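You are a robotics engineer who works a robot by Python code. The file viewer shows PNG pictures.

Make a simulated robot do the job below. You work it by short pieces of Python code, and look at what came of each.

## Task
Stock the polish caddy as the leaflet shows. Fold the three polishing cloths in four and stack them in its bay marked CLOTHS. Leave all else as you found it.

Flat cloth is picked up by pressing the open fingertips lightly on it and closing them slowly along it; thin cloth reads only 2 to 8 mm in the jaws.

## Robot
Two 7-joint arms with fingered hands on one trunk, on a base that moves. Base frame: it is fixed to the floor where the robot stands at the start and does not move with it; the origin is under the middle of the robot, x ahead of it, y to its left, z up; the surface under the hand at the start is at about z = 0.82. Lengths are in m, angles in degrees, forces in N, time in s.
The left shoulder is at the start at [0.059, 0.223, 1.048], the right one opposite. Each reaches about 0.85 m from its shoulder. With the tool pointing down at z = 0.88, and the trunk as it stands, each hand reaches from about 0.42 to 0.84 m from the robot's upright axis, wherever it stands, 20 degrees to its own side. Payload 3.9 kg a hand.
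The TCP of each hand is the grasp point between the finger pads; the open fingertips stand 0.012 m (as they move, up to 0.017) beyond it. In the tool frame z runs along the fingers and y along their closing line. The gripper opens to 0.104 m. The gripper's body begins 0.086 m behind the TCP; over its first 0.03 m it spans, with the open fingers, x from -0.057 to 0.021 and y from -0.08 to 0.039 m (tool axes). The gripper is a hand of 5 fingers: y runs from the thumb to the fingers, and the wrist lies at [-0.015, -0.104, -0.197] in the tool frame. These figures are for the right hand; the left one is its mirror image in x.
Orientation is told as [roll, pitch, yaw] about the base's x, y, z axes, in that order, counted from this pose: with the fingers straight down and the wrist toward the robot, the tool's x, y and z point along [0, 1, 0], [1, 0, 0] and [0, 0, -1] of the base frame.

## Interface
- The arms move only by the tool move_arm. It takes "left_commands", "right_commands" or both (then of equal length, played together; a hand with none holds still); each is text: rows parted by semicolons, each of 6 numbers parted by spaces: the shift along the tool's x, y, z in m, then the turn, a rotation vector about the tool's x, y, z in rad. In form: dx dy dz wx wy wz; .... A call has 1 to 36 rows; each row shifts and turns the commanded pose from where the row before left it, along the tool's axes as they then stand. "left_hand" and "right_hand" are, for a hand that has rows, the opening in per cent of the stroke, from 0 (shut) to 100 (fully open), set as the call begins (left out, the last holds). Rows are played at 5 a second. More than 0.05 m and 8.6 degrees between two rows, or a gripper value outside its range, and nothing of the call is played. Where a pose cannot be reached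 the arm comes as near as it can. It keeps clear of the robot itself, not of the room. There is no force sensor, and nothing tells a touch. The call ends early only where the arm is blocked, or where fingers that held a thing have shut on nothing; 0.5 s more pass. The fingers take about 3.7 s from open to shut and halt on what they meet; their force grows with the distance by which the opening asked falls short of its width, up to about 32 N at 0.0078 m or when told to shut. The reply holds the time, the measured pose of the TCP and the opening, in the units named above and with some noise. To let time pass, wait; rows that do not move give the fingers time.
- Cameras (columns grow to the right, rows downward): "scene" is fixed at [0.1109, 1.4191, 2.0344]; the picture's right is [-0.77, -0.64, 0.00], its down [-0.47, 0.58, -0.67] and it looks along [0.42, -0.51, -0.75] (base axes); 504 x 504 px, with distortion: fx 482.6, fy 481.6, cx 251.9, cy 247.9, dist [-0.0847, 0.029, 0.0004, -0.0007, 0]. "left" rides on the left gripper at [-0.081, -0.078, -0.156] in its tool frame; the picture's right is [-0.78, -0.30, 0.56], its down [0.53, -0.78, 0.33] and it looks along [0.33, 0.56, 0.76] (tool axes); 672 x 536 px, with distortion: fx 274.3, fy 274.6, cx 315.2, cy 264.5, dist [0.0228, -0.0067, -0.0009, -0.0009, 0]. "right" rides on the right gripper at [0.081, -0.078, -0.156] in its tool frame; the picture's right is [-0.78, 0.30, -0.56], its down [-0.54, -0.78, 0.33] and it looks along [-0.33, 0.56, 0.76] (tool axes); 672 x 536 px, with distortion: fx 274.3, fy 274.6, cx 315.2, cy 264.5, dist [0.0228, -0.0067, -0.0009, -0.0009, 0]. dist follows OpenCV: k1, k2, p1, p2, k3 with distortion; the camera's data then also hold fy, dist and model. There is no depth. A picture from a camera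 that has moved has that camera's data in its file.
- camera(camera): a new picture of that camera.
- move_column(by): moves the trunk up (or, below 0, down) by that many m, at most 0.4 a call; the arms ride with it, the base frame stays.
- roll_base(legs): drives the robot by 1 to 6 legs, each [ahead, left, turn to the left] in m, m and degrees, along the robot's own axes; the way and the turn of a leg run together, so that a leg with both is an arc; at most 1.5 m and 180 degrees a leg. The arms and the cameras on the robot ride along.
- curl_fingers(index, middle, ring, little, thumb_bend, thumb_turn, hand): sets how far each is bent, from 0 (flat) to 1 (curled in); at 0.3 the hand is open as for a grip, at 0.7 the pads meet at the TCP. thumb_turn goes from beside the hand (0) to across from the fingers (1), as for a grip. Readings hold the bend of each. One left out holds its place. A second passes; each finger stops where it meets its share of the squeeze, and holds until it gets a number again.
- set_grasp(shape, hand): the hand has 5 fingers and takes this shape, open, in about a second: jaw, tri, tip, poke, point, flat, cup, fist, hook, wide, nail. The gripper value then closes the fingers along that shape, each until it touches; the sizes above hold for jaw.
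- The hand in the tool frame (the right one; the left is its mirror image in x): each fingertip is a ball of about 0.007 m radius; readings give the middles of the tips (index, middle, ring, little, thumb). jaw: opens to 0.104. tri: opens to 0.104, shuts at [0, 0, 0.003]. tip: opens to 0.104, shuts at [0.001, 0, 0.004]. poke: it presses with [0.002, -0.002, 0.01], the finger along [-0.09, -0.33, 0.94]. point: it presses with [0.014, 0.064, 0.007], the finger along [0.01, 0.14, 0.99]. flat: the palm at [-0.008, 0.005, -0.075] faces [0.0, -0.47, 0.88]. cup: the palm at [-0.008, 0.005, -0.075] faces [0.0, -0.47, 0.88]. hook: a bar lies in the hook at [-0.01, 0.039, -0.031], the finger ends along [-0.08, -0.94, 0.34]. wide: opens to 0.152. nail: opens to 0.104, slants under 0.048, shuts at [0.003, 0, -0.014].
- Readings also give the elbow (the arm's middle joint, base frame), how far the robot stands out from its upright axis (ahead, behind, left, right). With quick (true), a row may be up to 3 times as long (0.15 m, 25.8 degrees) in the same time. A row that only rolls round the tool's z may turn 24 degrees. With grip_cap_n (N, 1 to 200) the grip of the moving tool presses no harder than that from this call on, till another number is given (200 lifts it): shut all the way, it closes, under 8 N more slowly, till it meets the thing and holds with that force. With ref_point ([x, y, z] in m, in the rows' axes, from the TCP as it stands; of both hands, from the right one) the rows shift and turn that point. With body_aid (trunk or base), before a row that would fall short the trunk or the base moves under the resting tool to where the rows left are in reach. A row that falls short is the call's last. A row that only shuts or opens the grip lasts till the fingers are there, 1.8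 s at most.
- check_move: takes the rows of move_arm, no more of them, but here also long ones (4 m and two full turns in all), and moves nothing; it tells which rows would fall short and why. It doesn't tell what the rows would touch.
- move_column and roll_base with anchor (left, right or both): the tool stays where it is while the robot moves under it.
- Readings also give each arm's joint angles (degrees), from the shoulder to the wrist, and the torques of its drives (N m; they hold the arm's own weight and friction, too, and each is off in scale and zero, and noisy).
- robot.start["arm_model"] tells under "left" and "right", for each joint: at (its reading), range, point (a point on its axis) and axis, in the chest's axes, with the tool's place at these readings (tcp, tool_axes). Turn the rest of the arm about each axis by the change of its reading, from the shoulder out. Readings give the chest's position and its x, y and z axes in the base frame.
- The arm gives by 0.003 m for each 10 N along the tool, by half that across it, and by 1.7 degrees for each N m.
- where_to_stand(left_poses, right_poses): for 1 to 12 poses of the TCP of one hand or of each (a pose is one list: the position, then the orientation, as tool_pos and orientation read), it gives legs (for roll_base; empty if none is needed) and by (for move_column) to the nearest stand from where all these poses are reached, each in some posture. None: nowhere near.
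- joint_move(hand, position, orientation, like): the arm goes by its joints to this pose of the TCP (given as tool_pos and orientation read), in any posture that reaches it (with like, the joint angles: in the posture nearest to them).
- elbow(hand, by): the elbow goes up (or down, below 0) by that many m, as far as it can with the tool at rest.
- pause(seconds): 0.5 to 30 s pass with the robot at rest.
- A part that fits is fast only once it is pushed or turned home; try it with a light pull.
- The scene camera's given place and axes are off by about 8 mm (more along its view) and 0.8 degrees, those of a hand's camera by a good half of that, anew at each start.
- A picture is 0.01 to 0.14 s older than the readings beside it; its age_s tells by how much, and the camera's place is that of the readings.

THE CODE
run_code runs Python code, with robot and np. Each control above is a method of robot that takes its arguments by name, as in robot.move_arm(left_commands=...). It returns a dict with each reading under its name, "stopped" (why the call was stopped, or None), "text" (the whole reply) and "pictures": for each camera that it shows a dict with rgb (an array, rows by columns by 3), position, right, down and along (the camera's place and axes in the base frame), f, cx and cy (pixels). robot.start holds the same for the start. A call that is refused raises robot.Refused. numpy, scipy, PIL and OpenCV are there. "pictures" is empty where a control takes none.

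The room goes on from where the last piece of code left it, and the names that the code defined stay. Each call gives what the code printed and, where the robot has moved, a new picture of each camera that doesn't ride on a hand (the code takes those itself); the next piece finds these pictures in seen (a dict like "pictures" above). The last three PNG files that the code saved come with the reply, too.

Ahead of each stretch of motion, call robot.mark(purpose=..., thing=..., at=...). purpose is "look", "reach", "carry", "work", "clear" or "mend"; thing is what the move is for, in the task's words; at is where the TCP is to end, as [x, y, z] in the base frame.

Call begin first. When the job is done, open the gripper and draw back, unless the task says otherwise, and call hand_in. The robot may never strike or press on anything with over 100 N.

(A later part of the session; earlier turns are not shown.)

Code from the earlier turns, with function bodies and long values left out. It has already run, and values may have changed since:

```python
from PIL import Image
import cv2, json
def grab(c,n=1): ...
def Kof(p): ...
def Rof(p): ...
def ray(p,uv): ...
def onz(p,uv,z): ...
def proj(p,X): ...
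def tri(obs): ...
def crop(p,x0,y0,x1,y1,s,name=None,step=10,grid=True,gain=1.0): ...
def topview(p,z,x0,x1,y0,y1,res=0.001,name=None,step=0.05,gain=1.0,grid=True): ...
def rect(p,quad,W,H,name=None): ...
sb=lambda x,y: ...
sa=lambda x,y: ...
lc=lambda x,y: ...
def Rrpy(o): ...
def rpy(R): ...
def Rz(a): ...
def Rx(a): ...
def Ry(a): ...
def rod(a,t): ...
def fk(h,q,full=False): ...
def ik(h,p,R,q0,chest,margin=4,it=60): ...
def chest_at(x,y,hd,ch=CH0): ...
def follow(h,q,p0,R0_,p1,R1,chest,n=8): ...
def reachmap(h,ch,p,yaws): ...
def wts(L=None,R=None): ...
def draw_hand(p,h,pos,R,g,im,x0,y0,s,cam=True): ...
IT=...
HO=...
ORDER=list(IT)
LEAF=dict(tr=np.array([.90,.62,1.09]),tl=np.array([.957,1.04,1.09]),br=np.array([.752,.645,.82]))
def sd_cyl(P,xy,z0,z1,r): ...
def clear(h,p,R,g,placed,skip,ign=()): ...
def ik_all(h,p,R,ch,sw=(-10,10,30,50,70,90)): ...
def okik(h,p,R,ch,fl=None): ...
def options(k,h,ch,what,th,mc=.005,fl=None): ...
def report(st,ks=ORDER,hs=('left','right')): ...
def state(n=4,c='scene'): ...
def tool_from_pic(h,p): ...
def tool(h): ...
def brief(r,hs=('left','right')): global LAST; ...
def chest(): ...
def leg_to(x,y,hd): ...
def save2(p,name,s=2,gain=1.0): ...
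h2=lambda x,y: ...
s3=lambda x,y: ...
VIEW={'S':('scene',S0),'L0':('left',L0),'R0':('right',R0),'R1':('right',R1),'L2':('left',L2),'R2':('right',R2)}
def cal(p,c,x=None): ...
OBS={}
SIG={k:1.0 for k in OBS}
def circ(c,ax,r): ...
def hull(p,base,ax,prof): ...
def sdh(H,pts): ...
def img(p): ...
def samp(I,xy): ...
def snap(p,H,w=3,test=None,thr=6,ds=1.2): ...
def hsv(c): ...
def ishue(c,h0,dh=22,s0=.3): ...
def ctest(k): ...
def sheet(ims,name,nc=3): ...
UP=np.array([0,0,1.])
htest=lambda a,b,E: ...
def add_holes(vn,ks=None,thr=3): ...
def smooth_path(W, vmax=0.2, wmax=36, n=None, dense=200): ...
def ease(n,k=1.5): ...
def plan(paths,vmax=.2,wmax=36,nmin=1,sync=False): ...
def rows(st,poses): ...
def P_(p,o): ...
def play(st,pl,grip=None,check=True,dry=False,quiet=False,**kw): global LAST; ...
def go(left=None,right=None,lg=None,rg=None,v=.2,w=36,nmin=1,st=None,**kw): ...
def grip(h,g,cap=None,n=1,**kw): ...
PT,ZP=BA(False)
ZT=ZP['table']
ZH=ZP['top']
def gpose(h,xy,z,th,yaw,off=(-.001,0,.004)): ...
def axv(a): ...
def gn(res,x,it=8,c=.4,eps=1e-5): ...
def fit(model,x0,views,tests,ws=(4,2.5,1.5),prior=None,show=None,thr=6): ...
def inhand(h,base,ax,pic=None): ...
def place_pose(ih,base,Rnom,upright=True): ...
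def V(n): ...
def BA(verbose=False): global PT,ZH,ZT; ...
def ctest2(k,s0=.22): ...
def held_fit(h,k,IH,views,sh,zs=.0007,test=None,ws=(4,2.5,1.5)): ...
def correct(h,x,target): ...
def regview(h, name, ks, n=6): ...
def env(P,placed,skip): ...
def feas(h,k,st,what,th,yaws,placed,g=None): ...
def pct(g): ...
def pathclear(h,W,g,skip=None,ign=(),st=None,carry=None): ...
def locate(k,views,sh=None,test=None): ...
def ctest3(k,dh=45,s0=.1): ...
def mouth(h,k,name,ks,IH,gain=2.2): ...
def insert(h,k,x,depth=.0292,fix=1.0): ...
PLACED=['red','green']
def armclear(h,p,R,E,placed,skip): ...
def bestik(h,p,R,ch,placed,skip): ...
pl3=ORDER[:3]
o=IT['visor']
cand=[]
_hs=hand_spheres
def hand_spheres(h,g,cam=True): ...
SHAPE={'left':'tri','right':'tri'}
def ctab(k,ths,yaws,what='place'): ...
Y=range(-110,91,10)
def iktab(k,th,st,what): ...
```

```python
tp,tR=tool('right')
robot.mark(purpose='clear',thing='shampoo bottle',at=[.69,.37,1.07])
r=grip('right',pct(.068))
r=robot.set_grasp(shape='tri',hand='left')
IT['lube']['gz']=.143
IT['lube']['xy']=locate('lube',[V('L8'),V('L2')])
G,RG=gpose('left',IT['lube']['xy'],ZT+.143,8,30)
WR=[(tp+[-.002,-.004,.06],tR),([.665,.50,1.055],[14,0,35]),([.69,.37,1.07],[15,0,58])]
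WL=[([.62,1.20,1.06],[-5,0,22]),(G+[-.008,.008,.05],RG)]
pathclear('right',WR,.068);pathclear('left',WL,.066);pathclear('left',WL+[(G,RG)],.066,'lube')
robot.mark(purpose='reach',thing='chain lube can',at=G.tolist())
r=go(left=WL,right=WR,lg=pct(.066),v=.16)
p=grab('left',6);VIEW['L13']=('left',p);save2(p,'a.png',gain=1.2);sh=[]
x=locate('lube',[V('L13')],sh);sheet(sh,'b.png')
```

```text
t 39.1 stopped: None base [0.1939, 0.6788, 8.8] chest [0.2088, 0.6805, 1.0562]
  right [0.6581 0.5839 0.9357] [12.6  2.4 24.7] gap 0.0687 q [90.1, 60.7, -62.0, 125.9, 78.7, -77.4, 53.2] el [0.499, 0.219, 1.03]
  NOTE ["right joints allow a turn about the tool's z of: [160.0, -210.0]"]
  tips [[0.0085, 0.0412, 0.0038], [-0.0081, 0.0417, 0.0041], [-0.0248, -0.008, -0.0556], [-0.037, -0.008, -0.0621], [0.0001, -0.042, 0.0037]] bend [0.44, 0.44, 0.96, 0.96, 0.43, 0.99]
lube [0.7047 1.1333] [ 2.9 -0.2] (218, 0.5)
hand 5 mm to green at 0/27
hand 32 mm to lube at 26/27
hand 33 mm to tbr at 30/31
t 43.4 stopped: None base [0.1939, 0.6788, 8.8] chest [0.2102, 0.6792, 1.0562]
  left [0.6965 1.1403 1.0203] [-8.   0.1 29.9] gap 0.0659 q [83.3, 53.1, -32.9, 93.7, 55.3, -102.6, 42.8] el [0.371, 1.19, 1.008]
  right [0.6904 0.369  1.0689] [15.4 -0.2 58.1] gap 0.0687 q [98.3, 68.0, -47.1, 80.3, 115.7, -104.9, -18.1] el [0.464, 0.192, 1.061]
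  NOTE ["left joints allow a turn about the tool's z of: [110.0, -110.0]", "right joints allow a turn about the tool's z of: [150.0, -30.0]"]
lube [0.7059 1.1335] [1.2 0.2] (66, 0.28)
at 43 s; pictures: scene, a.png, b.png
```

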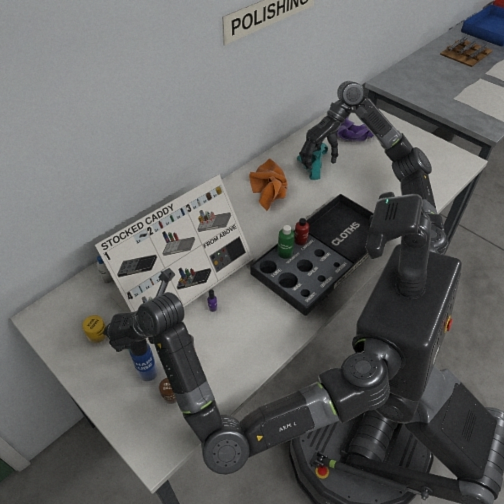

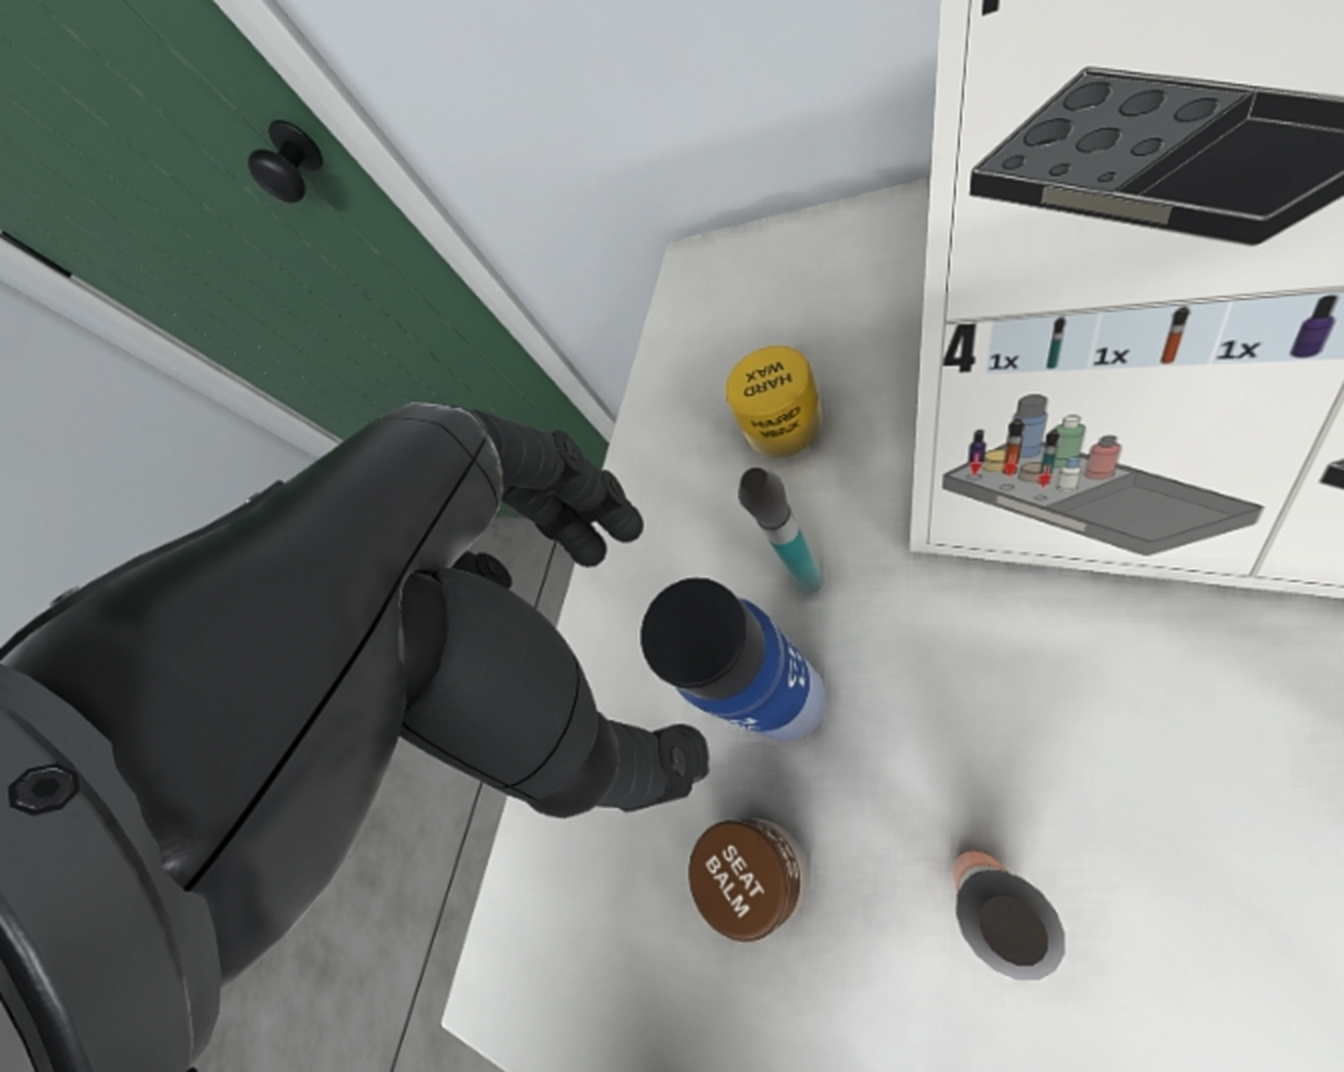

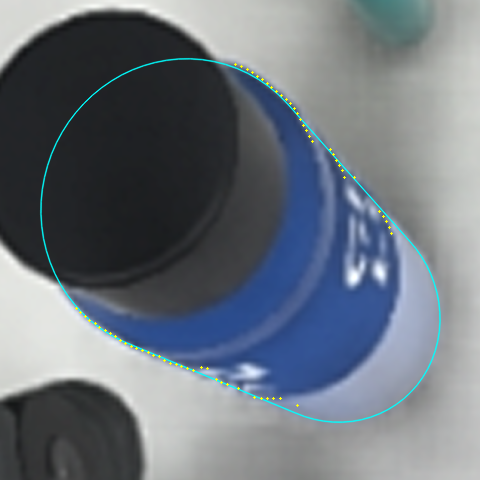

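```python
OBS['tabFL']['L13']=h2(443,1022);OBS['tabBL']['L13']=h2(668,243);OBS['balmtop']['L13']=h2(738,880);OBS['lubetop']['L13']=h2(693,632);OBS['waxtop']['L13']=h2(769,383);OBS['obrtop']['L13']=h2(1014,929);OBS['tbrtop']['L13']=h2(754,480);OBS['leafBL']['L13']=h2(910,552)
BA();print({k:PT[k] for k in('lubetop','balmtop','tbrtop','obrtop','waxtop')})
dark=lambda a,b,E:(a.max(1)<85)&(b.mean(1)>a.mean(1)+25)&(b.mean(1)>90)
sh=[]
x,inf=fit(lambda x:[(np.r_[x[:2],ZT],UP,[(0,x[2]),(x[3],x[2])]),(np.r_[x[:2],ZT],UP,[(.13,x[4]),(x[5],x[4])])],[*PT['lubetop'][:2],.0257,.122,.0205,PT['lubetop'][2]-ZT],[V('L13'),V('L8'),V('L2')],[ctest3('lube',30,.08),dark],show=sh);print(x,inf);sheet(sh,'b.png')
IT['lube'].update(xy=x[:2],prof=[(0,x[2]),(x[3],x[2])],capprof=[(.13,x[4]),(x[5],x[4])],h=x[5])
for k in('tbr','obr','wax','balm'): IT[k]['xy']=PT[k+'top'][:2]
```

```text
scene [ 0.7 11.5 11.9] [ 0.67 -0.23 -0.25] +- [4.9 4.5 2.8] [0.17 0.18 0.12]
left [1.5 1.  3.8] [ 0.13 -0.13 -0.12] +- [1.9 1.5 1.7] [0.13 0.18 0.11]
right [2.4 1.2 6.9] [0.11 0.33 0.09] +- [1.3 1.2 1.5] [0.13 0.15 0.13]
{'table': 0.8197, 'top': 0.8563} [0.0024 0.0016]
{'S': 0.36, 'L0': 0.24, 'R0': 0.29, 'R1': 0.23, 'L2': 0.7, 'R2': 0.25, 'R3': 0.31, 'R4': 0.36, 'R6': 0.42, 'R8': 0.34, 'L8': 0.46, 'R9': 0.05, 'R11': 0.24, 'L13': 0.37}
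tabBL [1.1509 1.2782 0.8197] {'S': (-0.2, -1.0), 'L2': (0.1, 1.4), 'L8': (-0.5, -0.4), 'L13': (0.5, 0.4)}
{'lubetop': array([0.7047, 1.1323, 0.9819]), 'balmtop': array([0.61  , 1.1374, 0.8748]), 'tbrtop': array([0.7815, 1.1192, 0.9622]), 'obrtop': array([0.6307, 1.0334, 0.9624]), 'waxtop': array([0.9047, 1.1423, 0.8777])}
[0.7055 1.1335 0.0256 0.1257 0.0216 0.163 ] (607, 0.49)
at 43 s; pictures: b.png
```

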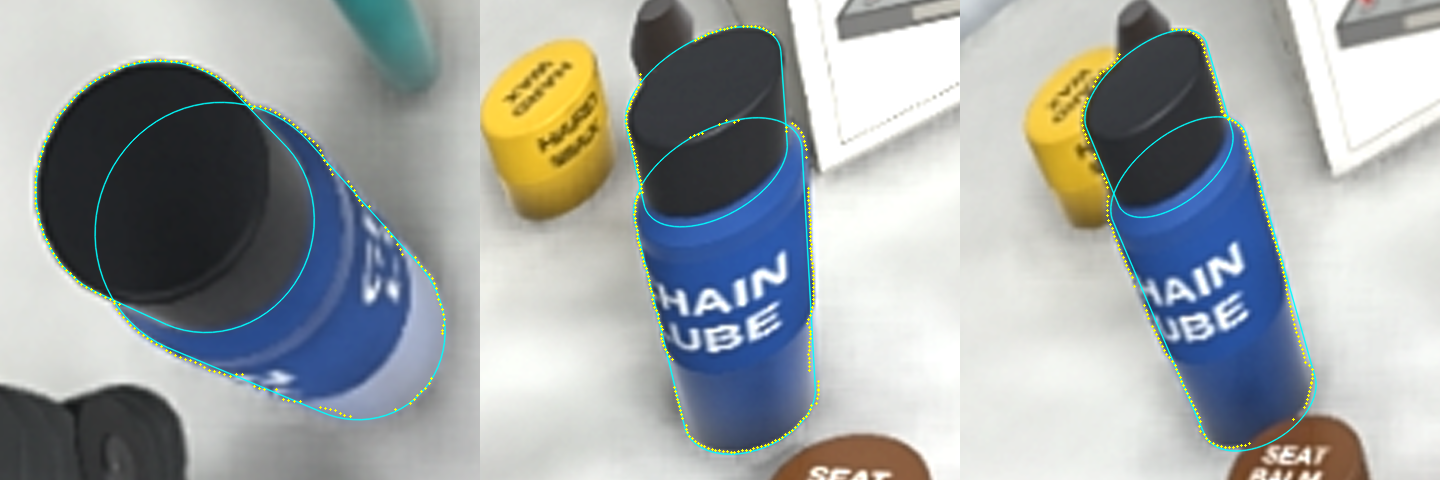

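```python
ZT=ZH-.0343
sh=[]
x,inf=fit(lambda x:[(np.r_[x[:2],ZT],UP,[(0,x[2]),(x[3],x[2])]),(np.r_[x[:2],ZT],UP,[(.13,x[4]),(x[5],x[4])])],[*IT['lube']['xy'],.0257,.123,.0216,.16],[V('L13'),V('L8')],[ctest3('lube',30,.08),dark],show=sh);print(x,inf)
IT['lube'].update(xy=x[:2],prof=[(0,.0257),(x[3],.0257)],capprof=[(.13,x[4]),(x[5],x[4])],h=x[5])
G,RG=gpose('left',IT['lube']['xy'],ZT+.145,8,30)
r=go(left=[(G+[-.001,.002,.022],RG),(G,RG)],v=.1)
p=grab('left',5);VIEW['L14']=('left',p)
def lubem(b,a): return [(b,a,IT['lube']['prof']),(b,a,IT['lube']['capprof'])]
x,inf=fit(lambda x:lubem(np.r_[x[:2],ZT],UP),IT['lube']['xy'],[V('L14')],[ctest3('lube',30,.08),dark],show=sh);print(x,inf)
tp,tR=tool('left');off=tR.T@(np.r_[x,ZT+.145]-tp);print(off)
if abs(off[:2]).max()<.004:
    r=grip('left',0,cap=14);p=grab('left',5)
    x5,inf=fit(lambda x:lubem(np.r_[x[:2],ZT],axv(x[2:4])),[*x,0,0],[cal(p,'left')],[ctest3('lube',30,.08),dark],prior=lambda x:x[2:4]/.02,show=sh);print(x5,inf)
    IH=inhand('left',np.r_[x5[:2],ZT],axv(x5[2:4]),p)
sheet(sh[2:],'b.png')
```

```text
[0.7052 1.133  0.0261 0.1226 0.0218 0.1607] (415, 0.24)
t 45.1 stopped: None base [0.1939, 0.6788, 8.8] chest [0.2103, 0.6791, 1.0562]
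  left [0.7057 1.1324 0.9712] [-8.   0.1 29.9] gap 0.0659 q [75.9, 53.7, -33.1, 96.7, 53.4, -97.1, 45.4] el [0.361, 1.191, 0.984]
  NOTE ["left joints allow a turn about the tool's z of: [120.0, -120.0]"]
[0.7059 1.1335] (193, 0.31)
[0.0014 0.0007 0.0041]
t 47.2 stopped: None base [0.1939, 0.6788, 8.8] chest [0.2104, 0.6792, 1.0562]
  left [0.7055 1.1324 0.971 ] [-8.   0.  29.9] gap 0.0368 q [75.8, 53.8, -33.1, 96.8, 53.4, -97.1, 45.5] el [0.361, 1.191, 0.984]
  NOTE ["left joints allow a turn about the tool's z of: [120.0, -120.0]"]
  tips [[-0.0087, 0.0241, 0.0045], [0.0085, 0.0273, 0.0036], [0.0249, -0.0066, -0.062], [0.0362, -0.0068, -0.0664], [-0.001, -0.0255, 0.0033]] bend [0.57, 0.55, 0.99, 1.0, 0.55, 1.0]
[ 0.7055  1.1328 -0.0055  0.0042] (133, 0.23)
at 47 s; pictures: scene, b.png
```

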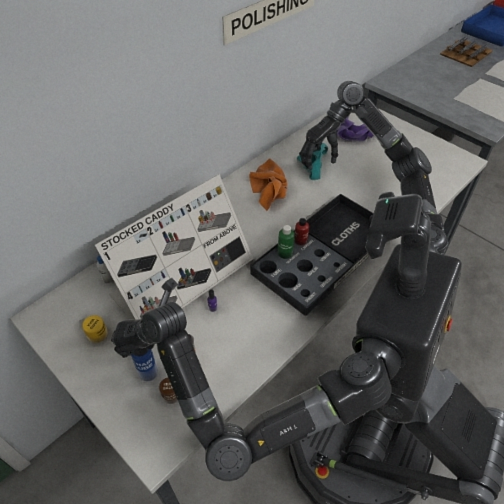

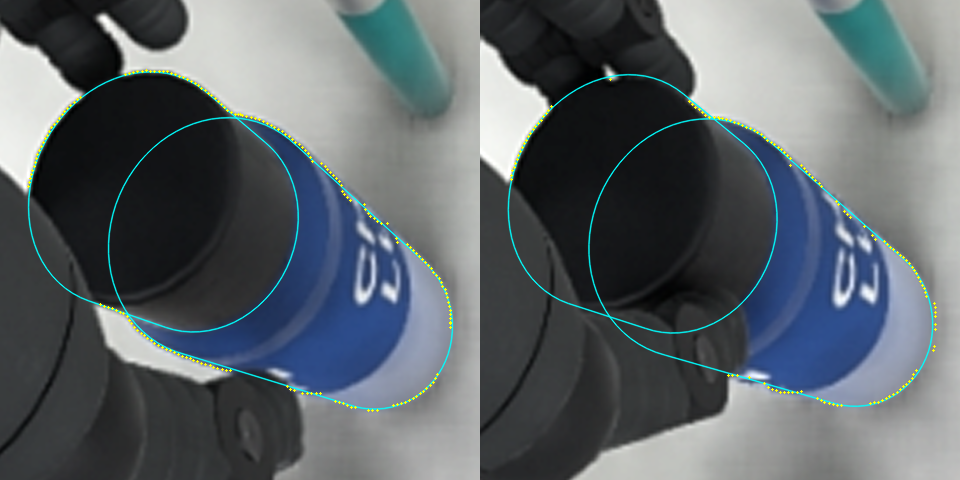

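```python
def armpath(h,W,skip,sws=(35,55,75),ch=None,st=None):
    pl=plan({h:[st or tool(h)]+[P_(*a) for a in W]},.15,30)[h];ch=ch or chest();out={}
    for p,R in pl:
        for s in ik_all(h,p,R,ch,sw=sws):
            if s['fl']==0:
                c=armclear(h,p,R,s['E'],PLACED,skip);o=out.get(s['sw'],(9,99));out[s['sw']]=(min(o[0],c),min(o[1],s['mg']))
    print('arm',{k:(round(v[0]*1000),round(v[1])) for k,v in out.items()})
T,RT=place_pose(IH,np.r_[HO['lube'],ZH+.008],Rrpy([-8,0,-15]))
tp,tR=tool('left')
W=[(tp+[.001,-.002,.04],tR),([.712,1.04,1.07],[-8,0,20]),([.675,.87,1.085],[-8,0,0]),(T+[0,.035,.04],RT),(T+[0,.003,.014],RT),(T,RT)]
pathclear('left',W,.043,'lube',carry=IH);armpath('left',W,'lube');go(left=W,dry=True);
```

```text
hand 36 mm to tbr at 0/49; load 29 mm to paint at 28
arm {35: (48, -12), 55: (61, 1), 75: (77, 16)}
in reach, rows 16
at 47 s; pictures: scene
```

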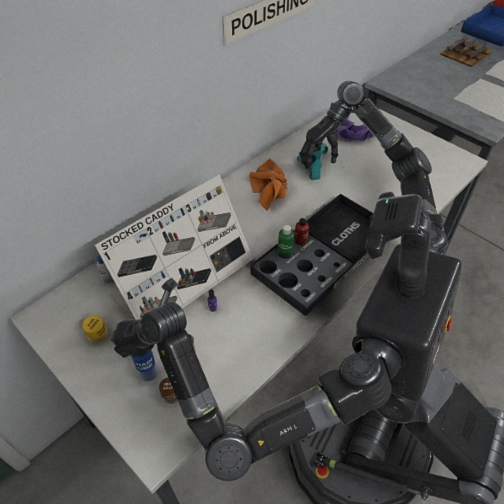

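```python
robot.mark(purpose='carry',thing='chain lube can',at=(T-[0,0,.037]).tolist())
r=go(left=W,v=.17)
p=regview('left','L15',['visor','balm','wax','obr','tbr']);sh=[]
pr=regview('right','R15',['wax','paint','balm','obr','visor'])
xa=held_fit('left','lube',IH,[p],sh,test=ctest3('lube',30,.2));sheet(sh,'b.png');save2(p,'a.png',gain=1.3);save2(pr,'c.png',gain=1.3)
```

```text
t 51.5 stopped: None base [0.1939, 0.6788, 8.8] chest [0.2113, 0.6775, 1.0557]
  left [0.6653 0.6582 1.0116] [ -7.6  -0.1 -15. ] gap 0.0358 q [103.3, 10.2, -64.8, 101.1, 67.1, -92.5, 64.3] el [0.526, 0.997, 1.079]
  NOTE ["left joints allow a turn about the tool's z of: [140.0, -100.0]"]
reg [72, 101, 112, 65, 29] 0.3 [ 0.5 -0.1  2.3] [-0.13 -0.01 -0.03]
reg [57, 31, 54, 30, 40] 0.1 [ 0.   0.7 -0.3] [0.05 0.01 0.01]
foot-hole mm [-0.2 -4.7  7.6] tilt deg [0.1 1.2] moved [-2.  -3.6  1.3] (135, 0.21) [0.1 0.1 0.6 3.8 1.9]
at 52 s; pictures: scene, b.png, a.png, c.png
```

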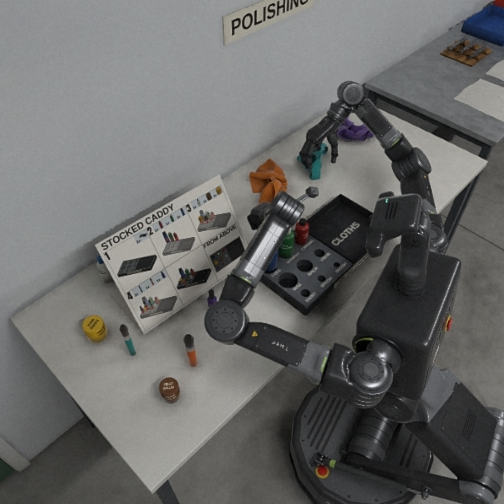

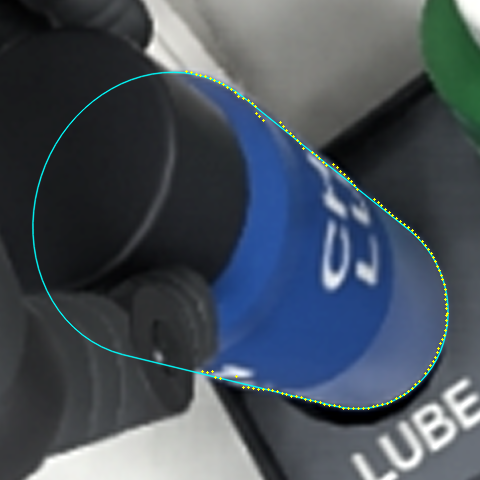

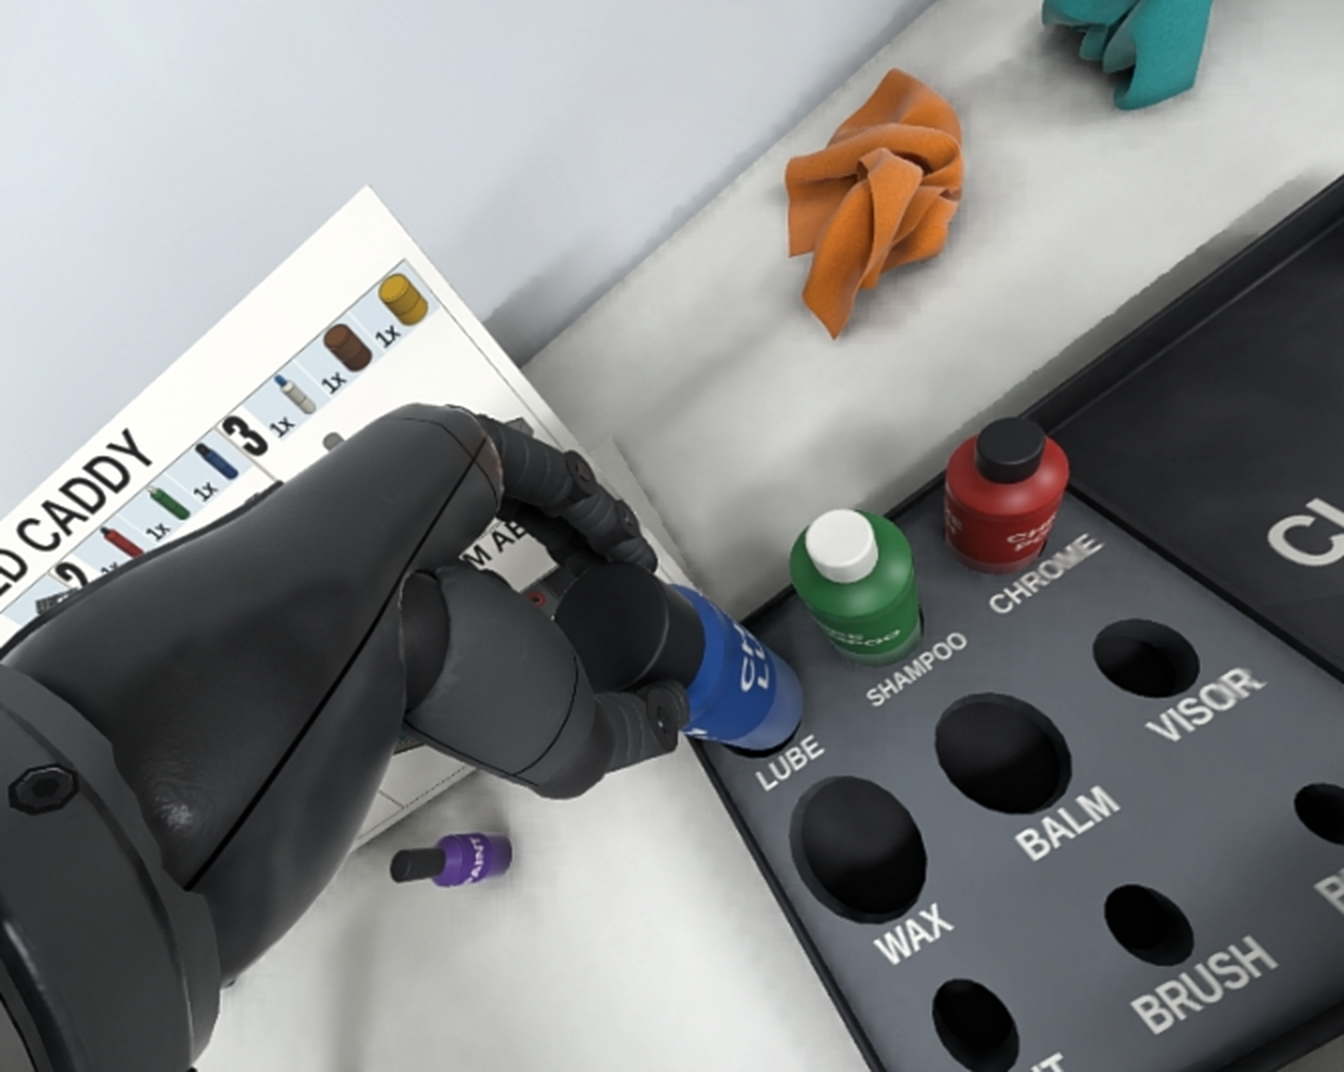

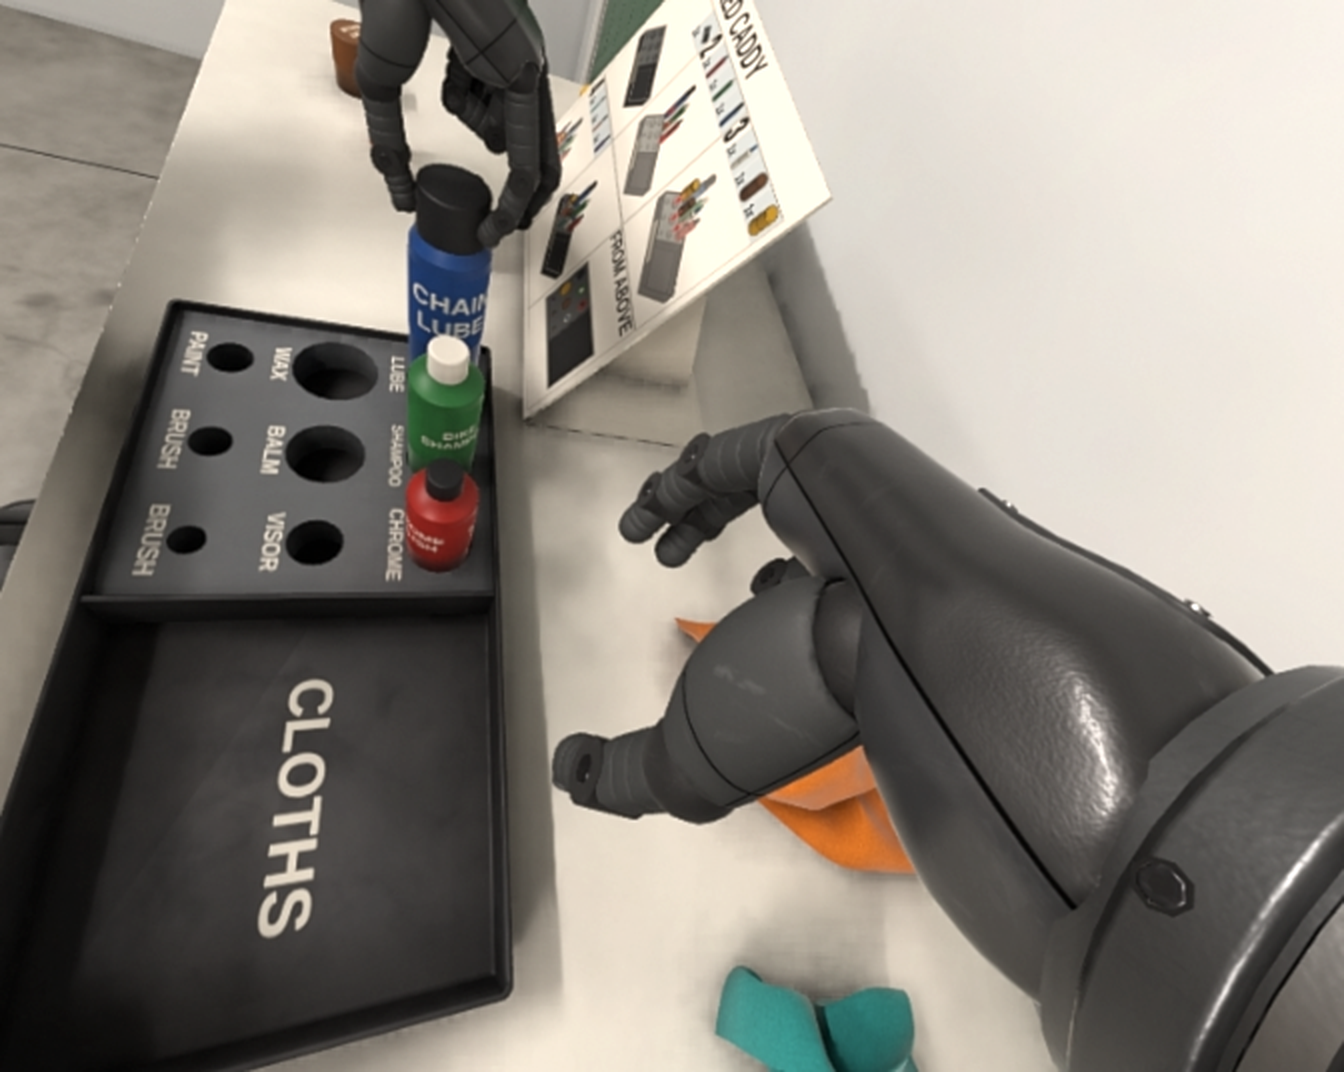

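```python
add_holes('L15',['visor','balm','wax','obr','paint']);add_holes('R15',['visor','balm','wax','obr','paint','tbr'])
OBS['leafTR'].update(L15=h2(368,185),R15=h2(830,198));OBS['leafBR']['R15']=h2(524,417);OBS['orangetip'].update(L15=h2(836,340),R15=h2(676,619));OBS['painttop']['L15']=h2(401,867)
OBS['cadBRtop']['R15']=h2(512,997)
for k in('tabBL','tabFL','tabBR'): SIG[k]=1.5
SIG['cadFLbot']=.4
BA();print(ZH-ZT);ZT=ZH-.0343
p=regview('left','L15b',['visor','balm','wax','obr','paint']);sh=[]
xa=held_fit('left','lube',IH,[p],sh,test=ctest3('lube',30,.2));xb=held_fit('left','lube',IH,[p,V('R15')],sh,test=ctest3('lube',30,.2),zs=.002);sheet(sh,'b.png')
```

```text
L15 visor [0.2 0.2] 0.2 (123, 0.1) 1.01 True
L15 balm [ 0.1 -0.1] 0.3 (171, 0.1) 1.01 True
L15 wax [-0.1 -0.1] 0.2 (188, 0.1) 1.01 True
L15 obr [ 0.2 -0.1] 0.3 (112, 0.1) 1.01 True
L15 paint [ 0.  -0.2] 0.3 (99, 0.1) 0.83 True
R15 visor [-0.   0.2] -0.0 (68, 0.01) 1.01 True
R15 balm [ 0. -0.] 0.1 (91, 0.09) 1.01 True
R15 wax [-0.1 -0. ] 0.0 (96, 0.1) 1.01 True
R15 obr [ 0. -0.] 0.0 (50, 0.05) 1.02 True
R15 paint [-0.  -0.1] -0.0 (52, 0.08) 1.03 True
R15 tbr [0.1 0.2] -0.0 (46, 0.02) 1.03 True
scene [ 0.1 11.9 12. ] [ 0.68 -0.26 -0.21] +- [4.9 4.6 2.7] [0.17 0.18 0.12]
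left [1.7 1.6 5.1] [ 0.01 -0.09 -0.17] +- [1.3 1.2 1.5] [0.11 0.13 0.1 ]
right [1.7 1.4 6.6] [0.1  0.32 0.11] +- [1.1 1.  1.4] [0.1  0.13 0.1 ]
{'table': 0.8205, 'top': 0.8565} [0.002  0.0014]
{'S': 0.41, 'L0': 0.24, 'R0': 0.26, 'R1': 0.22, 'L2': 0.74, 'R2': 0.26, 'R3': 0.31, 'R4': 0.39, 'R6': 0.43, 'R8': 0.31, 'L8': 0.46, 'R9': 0.06, 'R11': 0.25, 'L13': 0.49, 'L15': 0.17, 'R15': 0.32}
tabFL [0.4799 1.3376 0.8204] {'S': (-1.6, -0.9), 'L2': (0.8, -0.7), 'L8': (-0.4, -0.5), 'L13': (-1.0, 1.2)}
tabBL [1.1499 1.2778 0.8205] {'S': (-0.1, -1.3), 'L2': (0.1, 1.5), 'L8': (-0.5, -0.4), 'L13': (0.5, 0.4)}
obrtop [0.6308 1.0339 0.9617] {'S': (-0.2, 0.3), 'L2': (-0.4, 1.3), 'L8': (0.5, -0.8), 'L13': (-0.0, -0.1)}
0.036037917211068415
reg [73, 101, 112, 66, 58] 0.27 [0.4 0.1 1. ] [-0.06 -0.02  0.01]
foot-hole mm [-0.1 -4.7  7.2] tilt deg [0.1 1.2] moved [-2.4 -3.2  1.2] (137, 0.2) [0.1 0.1 0.6 3.8 1.9]
foot-hole mm [-0.2 -4.7  7.2] tilt deg [0.4 1.4] moved [-2.4 -3.2  1.2] (218, 0.19) [0.1 0.1 0.5 1.6 1.5]
at 52 s; pictures: b.png
```

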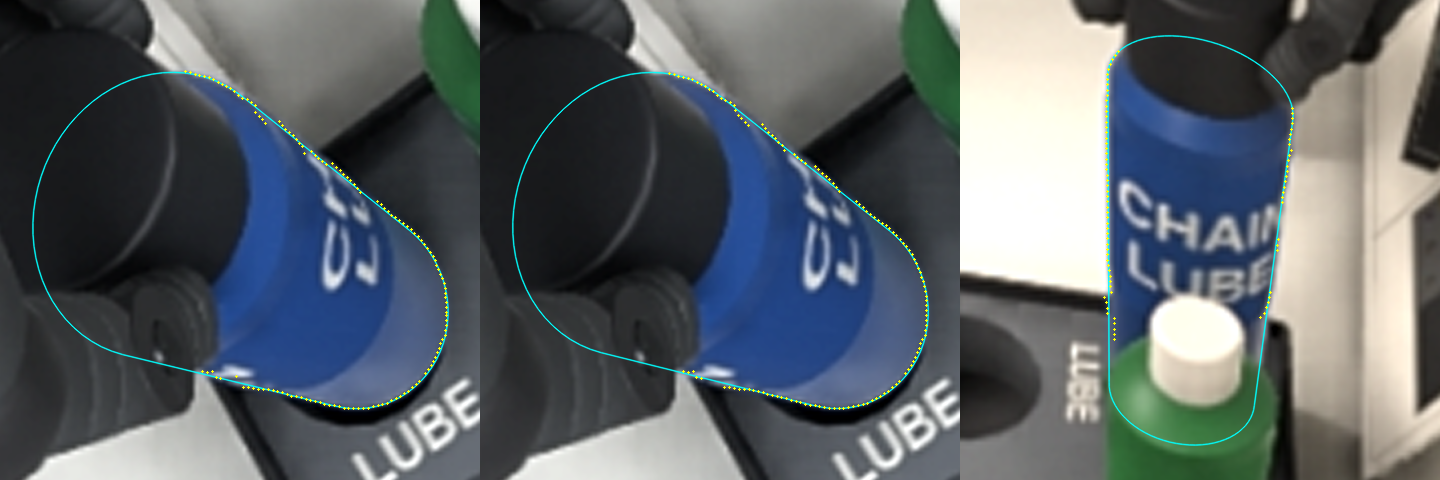

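```python
T,RT,IH=correct('left',xb,np.r_[HO['lube'],ZH+.0028])
r=go(left=[(T,RT)],v=.03,nmin=2)
xa=mouth('left','lube','L16',['visor','balm','wax','obr','paint'],IH)
```

```text
t 52.3 stopped: None base [0.1939, 0.6788, 8.8] chest [0.2112, 0.6774, 1.0557]
  left [0.6647 0.6596 1.0066] [ -5.9   0.3 -14.9] gap 0.0358 q [103.5, 9.8, -65.7, 101.1, 66.8, -93.3, 64.1] el [0.527, 0.995, 1.08]
  NOTE ["left joints allow a turn about the tool's z of: [140.0, -100.0]"]
reg [76, 104, 113, 68, 64] 0.28 [0.4 0.1 1. ] [-0.06 -0.02  0.01]
foot-hole mm [-2.6 -0.8  2.5] tilt deg [0.9 0.3] moved [-1.9 -1.8  0.3] (113, 0.22) [0.2 0.1 0.7 3.6 1.9]
at 52 s; pictures: scene, b.png
```

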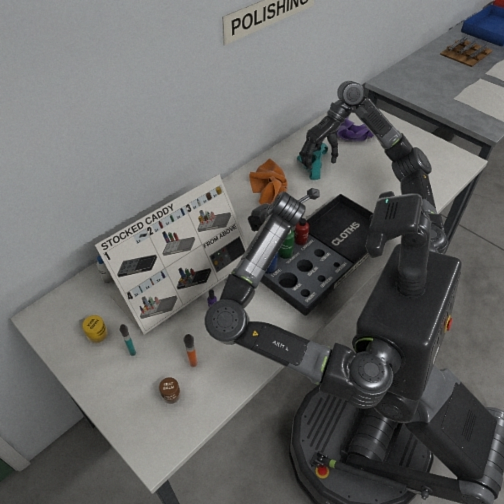

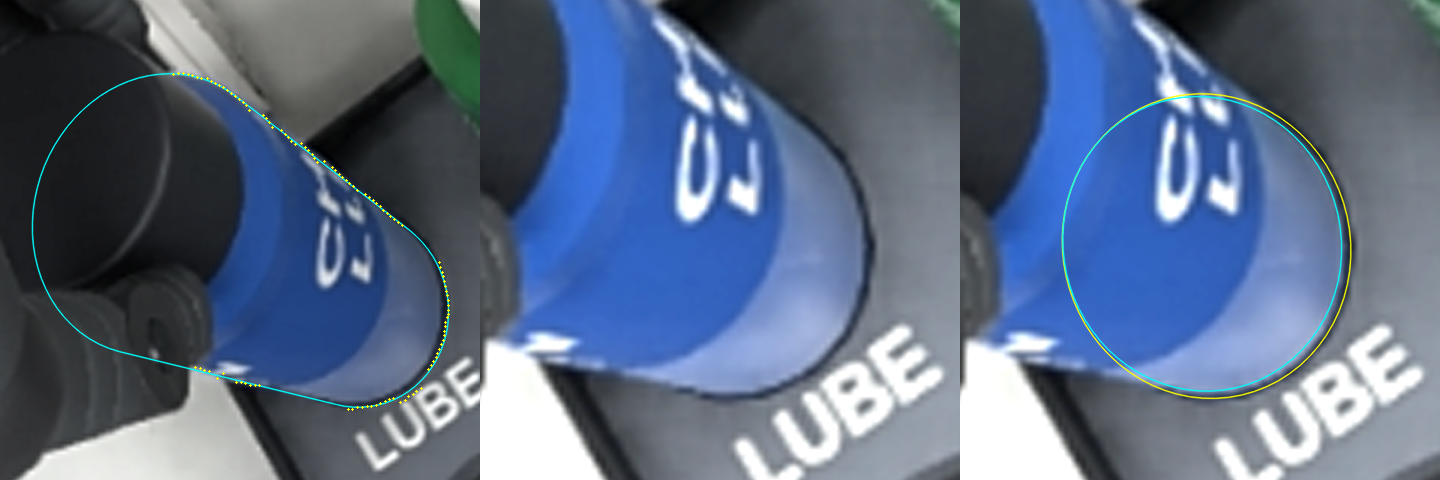

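```python
insert('left','lube',np.r_[HO['lube']-[.0003,0],ZH+.0025])
```

```text
t 54.1 stopped: None base [0.1939, 0.6788, 8.8] chest [0.2108, 0.6774, 1.0558]
  left [0.6641 0.6595 0.9767] [ -6.    0.2 -15. ] gap 0.036 q [100.2, 10.8, -67.8, 103.7, 63.7, -91.6, 65.4] el [0.527, 1.0, 1.061]
  NOTE ["left joints allow a turn about the tool's z of: [140.0, -110.0]"]
dtq [-1.51  0.42 -0.88 -0.59 -0.01 -0.09 -0.07] short mm [-0.9 -0.1  1.8]
at 54 s; pictures: scene, b.png
```

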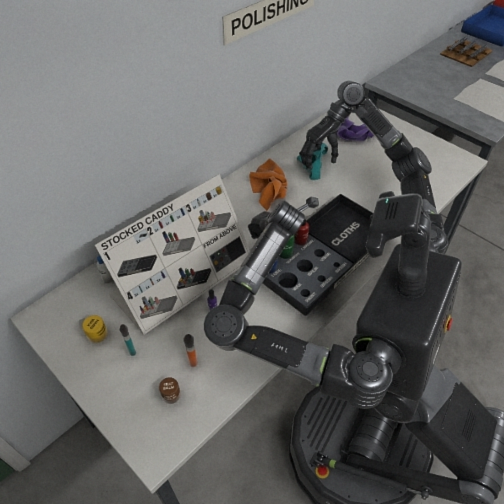

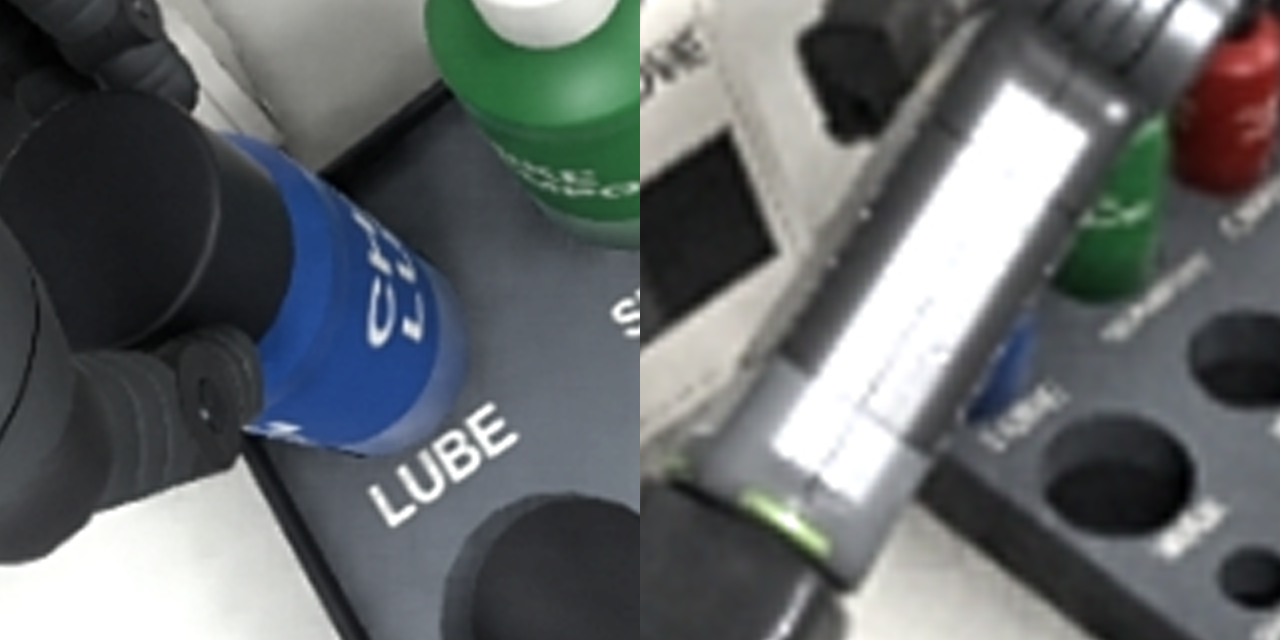

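```python
s=cal(grab('scene',4),'scene');cp,cR=chest()
im=crop(s,290,180,504,500,4,grid=False,gain=2)
for box,col in (([-.11,.12,-.16,.16,-.25,.08],(0,255,0)),):
    C=np.array([[x,y,z] for x in box[:2] for y in box[2:4] for z in box[4:]]);uv=(proj(s,C@cR.T+cp)-[290,180])*4
    for i in range(8):
        for j in range(i):
            if (C[i]!=C[j]).sum()==1: cv2.line(im,tuple(uv[i].astype(int).tolist()),tuple(uv[j].astype(int).tolist()),col,1)
Image.fromarray(im).save('a.png')
```

```text
at 54 s; pictures: a.png
```

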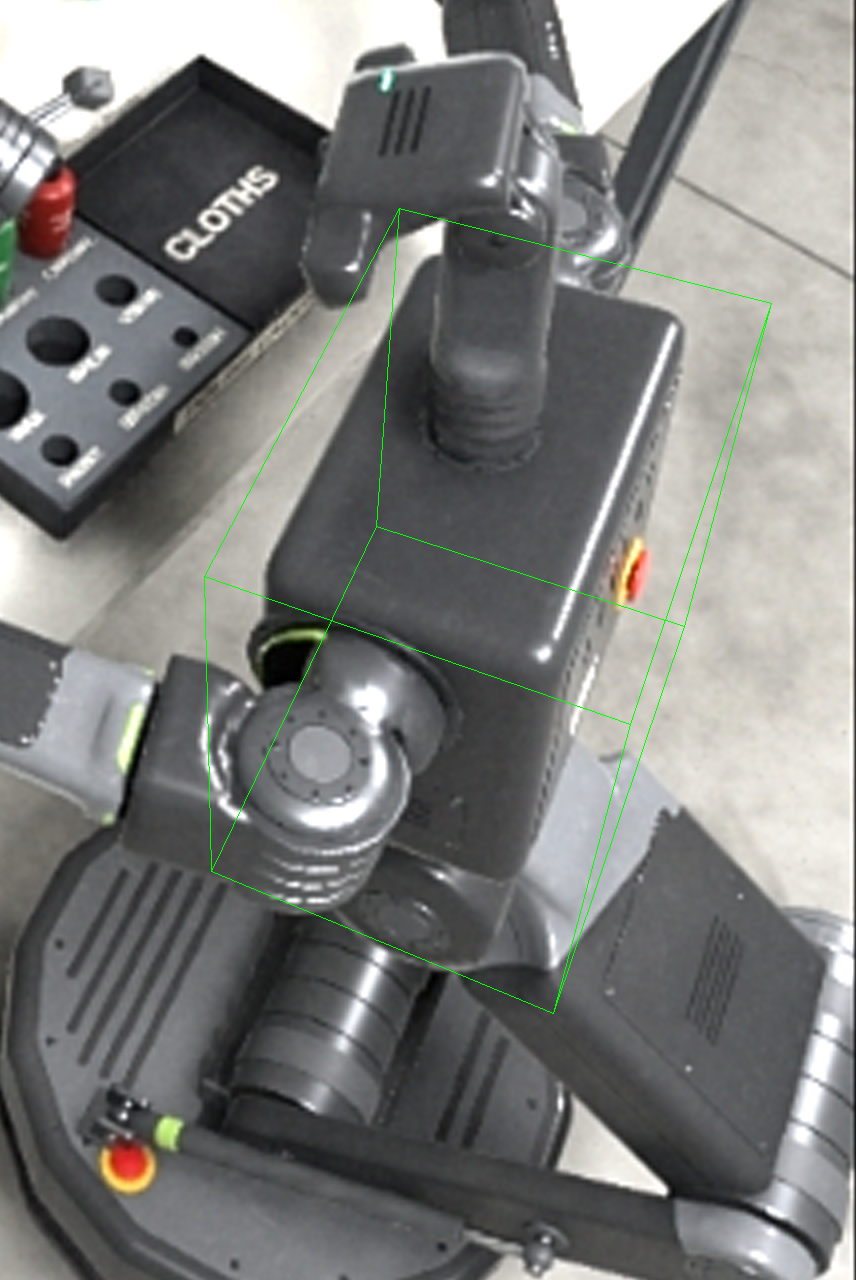

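```python
tp,tR=tool('left')
robot.mark(purpose='clear',thing='chain lube can',at=(tp+[0,0,.05]).tolist())
r=grip('left',pct(.06))
PLACED=['red','green','lube']
robot.mark(purpose='reach',thing='visor bottle',at=[1.035,.993,.905])
W=[(tp+[0,.002,.045],tR),([.655,.73,1.07],[-18,0,0]),([.62,.92,1.09],[-42,0,25])]
pathclear('left',W,.06)
r=go(left=W)
lg=leg_to(.25,1.0,-25);print(lg)
r=robot.roll_base(legs=[lg]);brief(r)
p=grab('left',6);VIEW['L17']=('left',p);save2(p,'a.png',gain=1.2)
```

```text
t 55.8 stopped: None base [0.1939, 0.6788, 8.8] chest [0.211, 0.6774, 1.0557]
  left [0.6645 0.6594 0.9755] [ -5.9   0.3 -15. ] gap 0.0589 q [100.2, 10.7, -67.9, 103.6, 63.6, -91.5, 65.3] el [0.527, 0.999, 1.06]
  NOTE ["left joints allow a turn about the tool's z of: [140.0, -110.0]"]
  tips [[-0.0088, 0.0357, 0.0043], [0.0093, 0.0369, 0.0046], [0.0253, -0.0076, -0.0556], [0.037, -0.0098, -0.0618], [-0.0003, -0.0391, 0.0024]] bend [0.47, 0.47, 0.95, 0.97, 0.47, 1.0]
hand 8 mm to lube at 0/30
t 58.5 stopped: None base [0.1939, 0.6788, 8.8] chest [0.21, 0.6789, 1.0557]
  left [0.6195 0.9212 1.0894] [-42.2  -0.2  25.2] gap 0.0589 q [90.5, 60.5, -38.4, 126.3, 79.2, -84.8, 92.0] el [0.338, 1.209, 1.038]
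  NOTE ["left joints allow a turn about the tool's z of: [240.0, -100.0]"]
[0.0104, 0.3307, -33.8]
t 61.1 stopped: None base [0.2431, 0.996, -25.0] chest [0.2625, 0.9871, 1.0557]
  left [0.7361 0.9596 1.0893] [-42.2  -0.2  -8.8] gap 0.0589 q [90.6, 60.5, -38.4, 126.3, 79.2, -84.9, 92.0] el [0.665, 1.354, 1.038]
  right [0.4877 0.4614 1.069 ] [15.3 -0.  24.1] gap 0.0687 q [98.5, 67.9, -47.1, 80.3, 115.5, -105.0, -18.0] el [0.202, 0.441, 1.06]
at 61 s; pictures: scene, a.png
```

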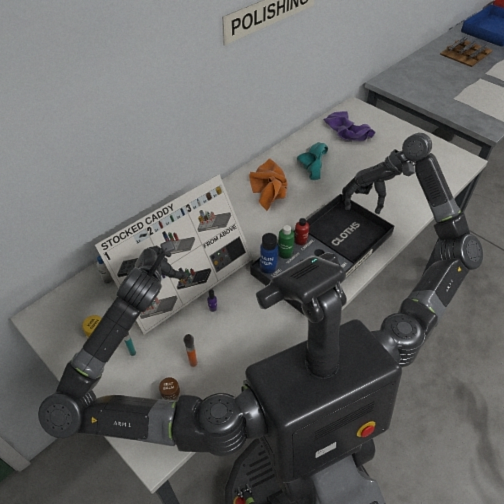

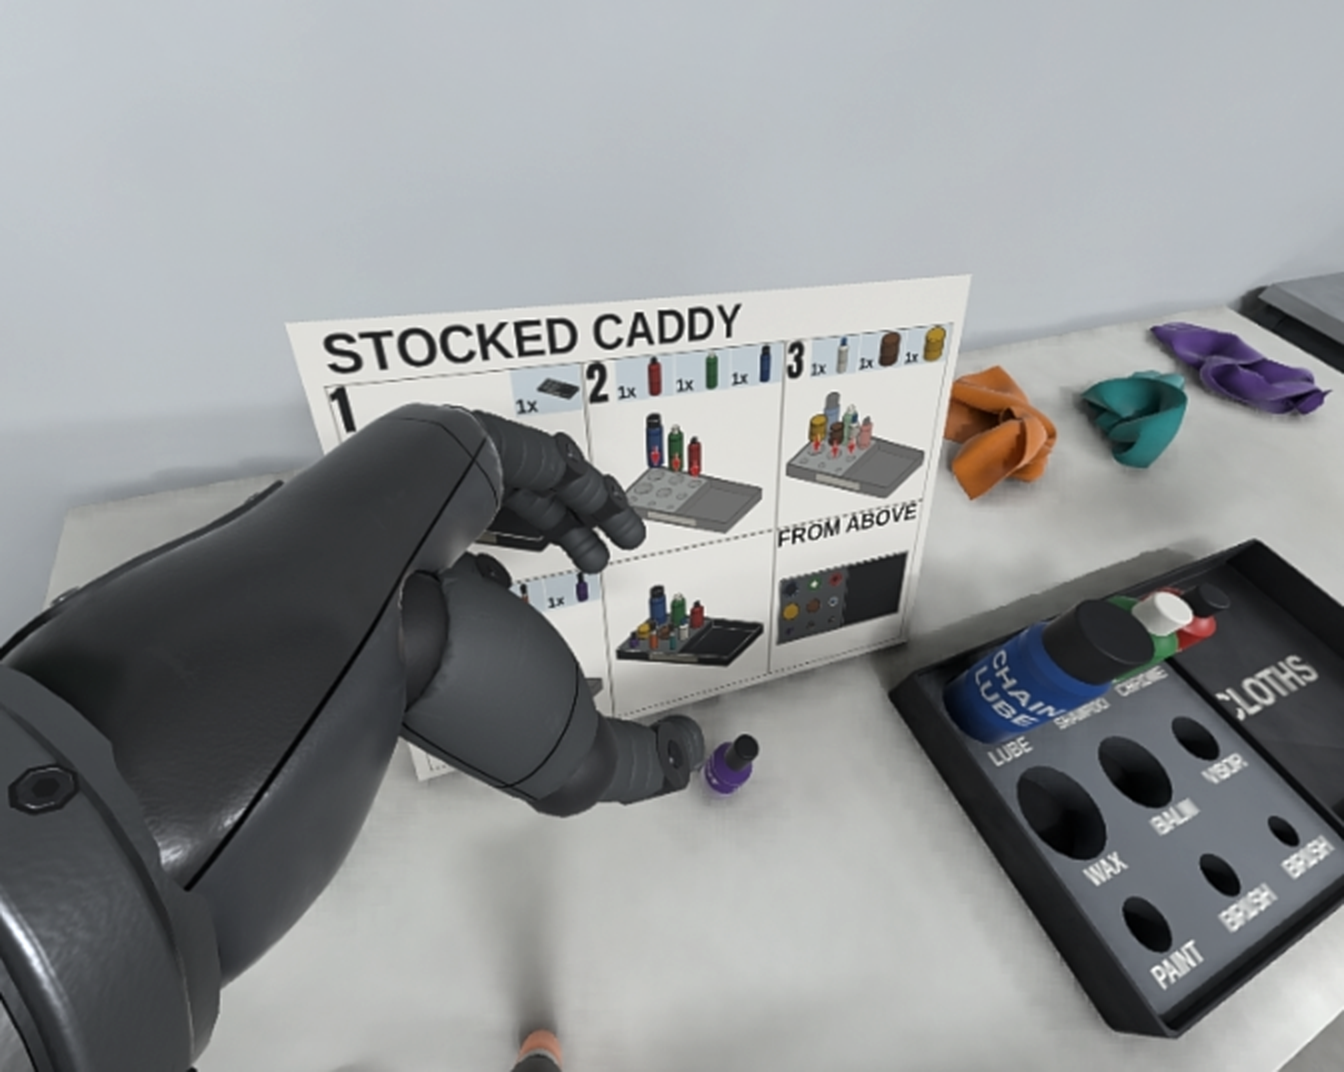

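```python
OBS['leafTL']['L17']=h2(285,323);OBS['leafTR']['L17']=h2(970,274);OBS['leafBL']['L17']=h2(417,780)
print(tri([(V(v),uv) for v,uv in OBS['leafTL'].items()]),tri([(V(v),uv) for v,uv in OBS['leafBL'].items()]))
IT['visor'].update(xy=np.array([1.038,.993]),gz=.083)
G,RG=gpose('left',IT['visor']['xy'],ZT+.083,58,-3)
PRE=G-RG[:,2]*.1
W=[([.80,1.085,1.08],[-50,0,-5]),([.93,1.14,1.03],[-56,0,-3]),(PRE+[-.015,.012,.012],RG)]
pathclear('left',W,.056);armpath('left',W,None);pathclear('left',W+[(G,RG)],.056,'visor');armpath('left',W+[(G,RG)],'visor');go(left=W+[(G,RG)],dry=True);
```

```text
(array([0.9479, 1.0389, 1.0859]), [array([-0.2, -0.2]), array([-0.3, -0. ]), array([0.8, 1. ])]) (array([0.7991, 1.0611, 0.8266]), [array([-0.6,  0.1]), array([0.7, 0.4]), array([-0.5, -0.1]), array([-0.5, -1. ]), array([-0.8, -0.2]), array([1.7, 0.2])])
hand 44 mm to wall at 36/37
arm {35: (57, 13), 55: (101, 18), 75: (147, -103)}
hand 25 mm to wall at 46/47
arm {35: (26, 13), 55: (53, 18), 75: (63, -102)}
in reach, rows 16
at 61 s; pictures: scene
```

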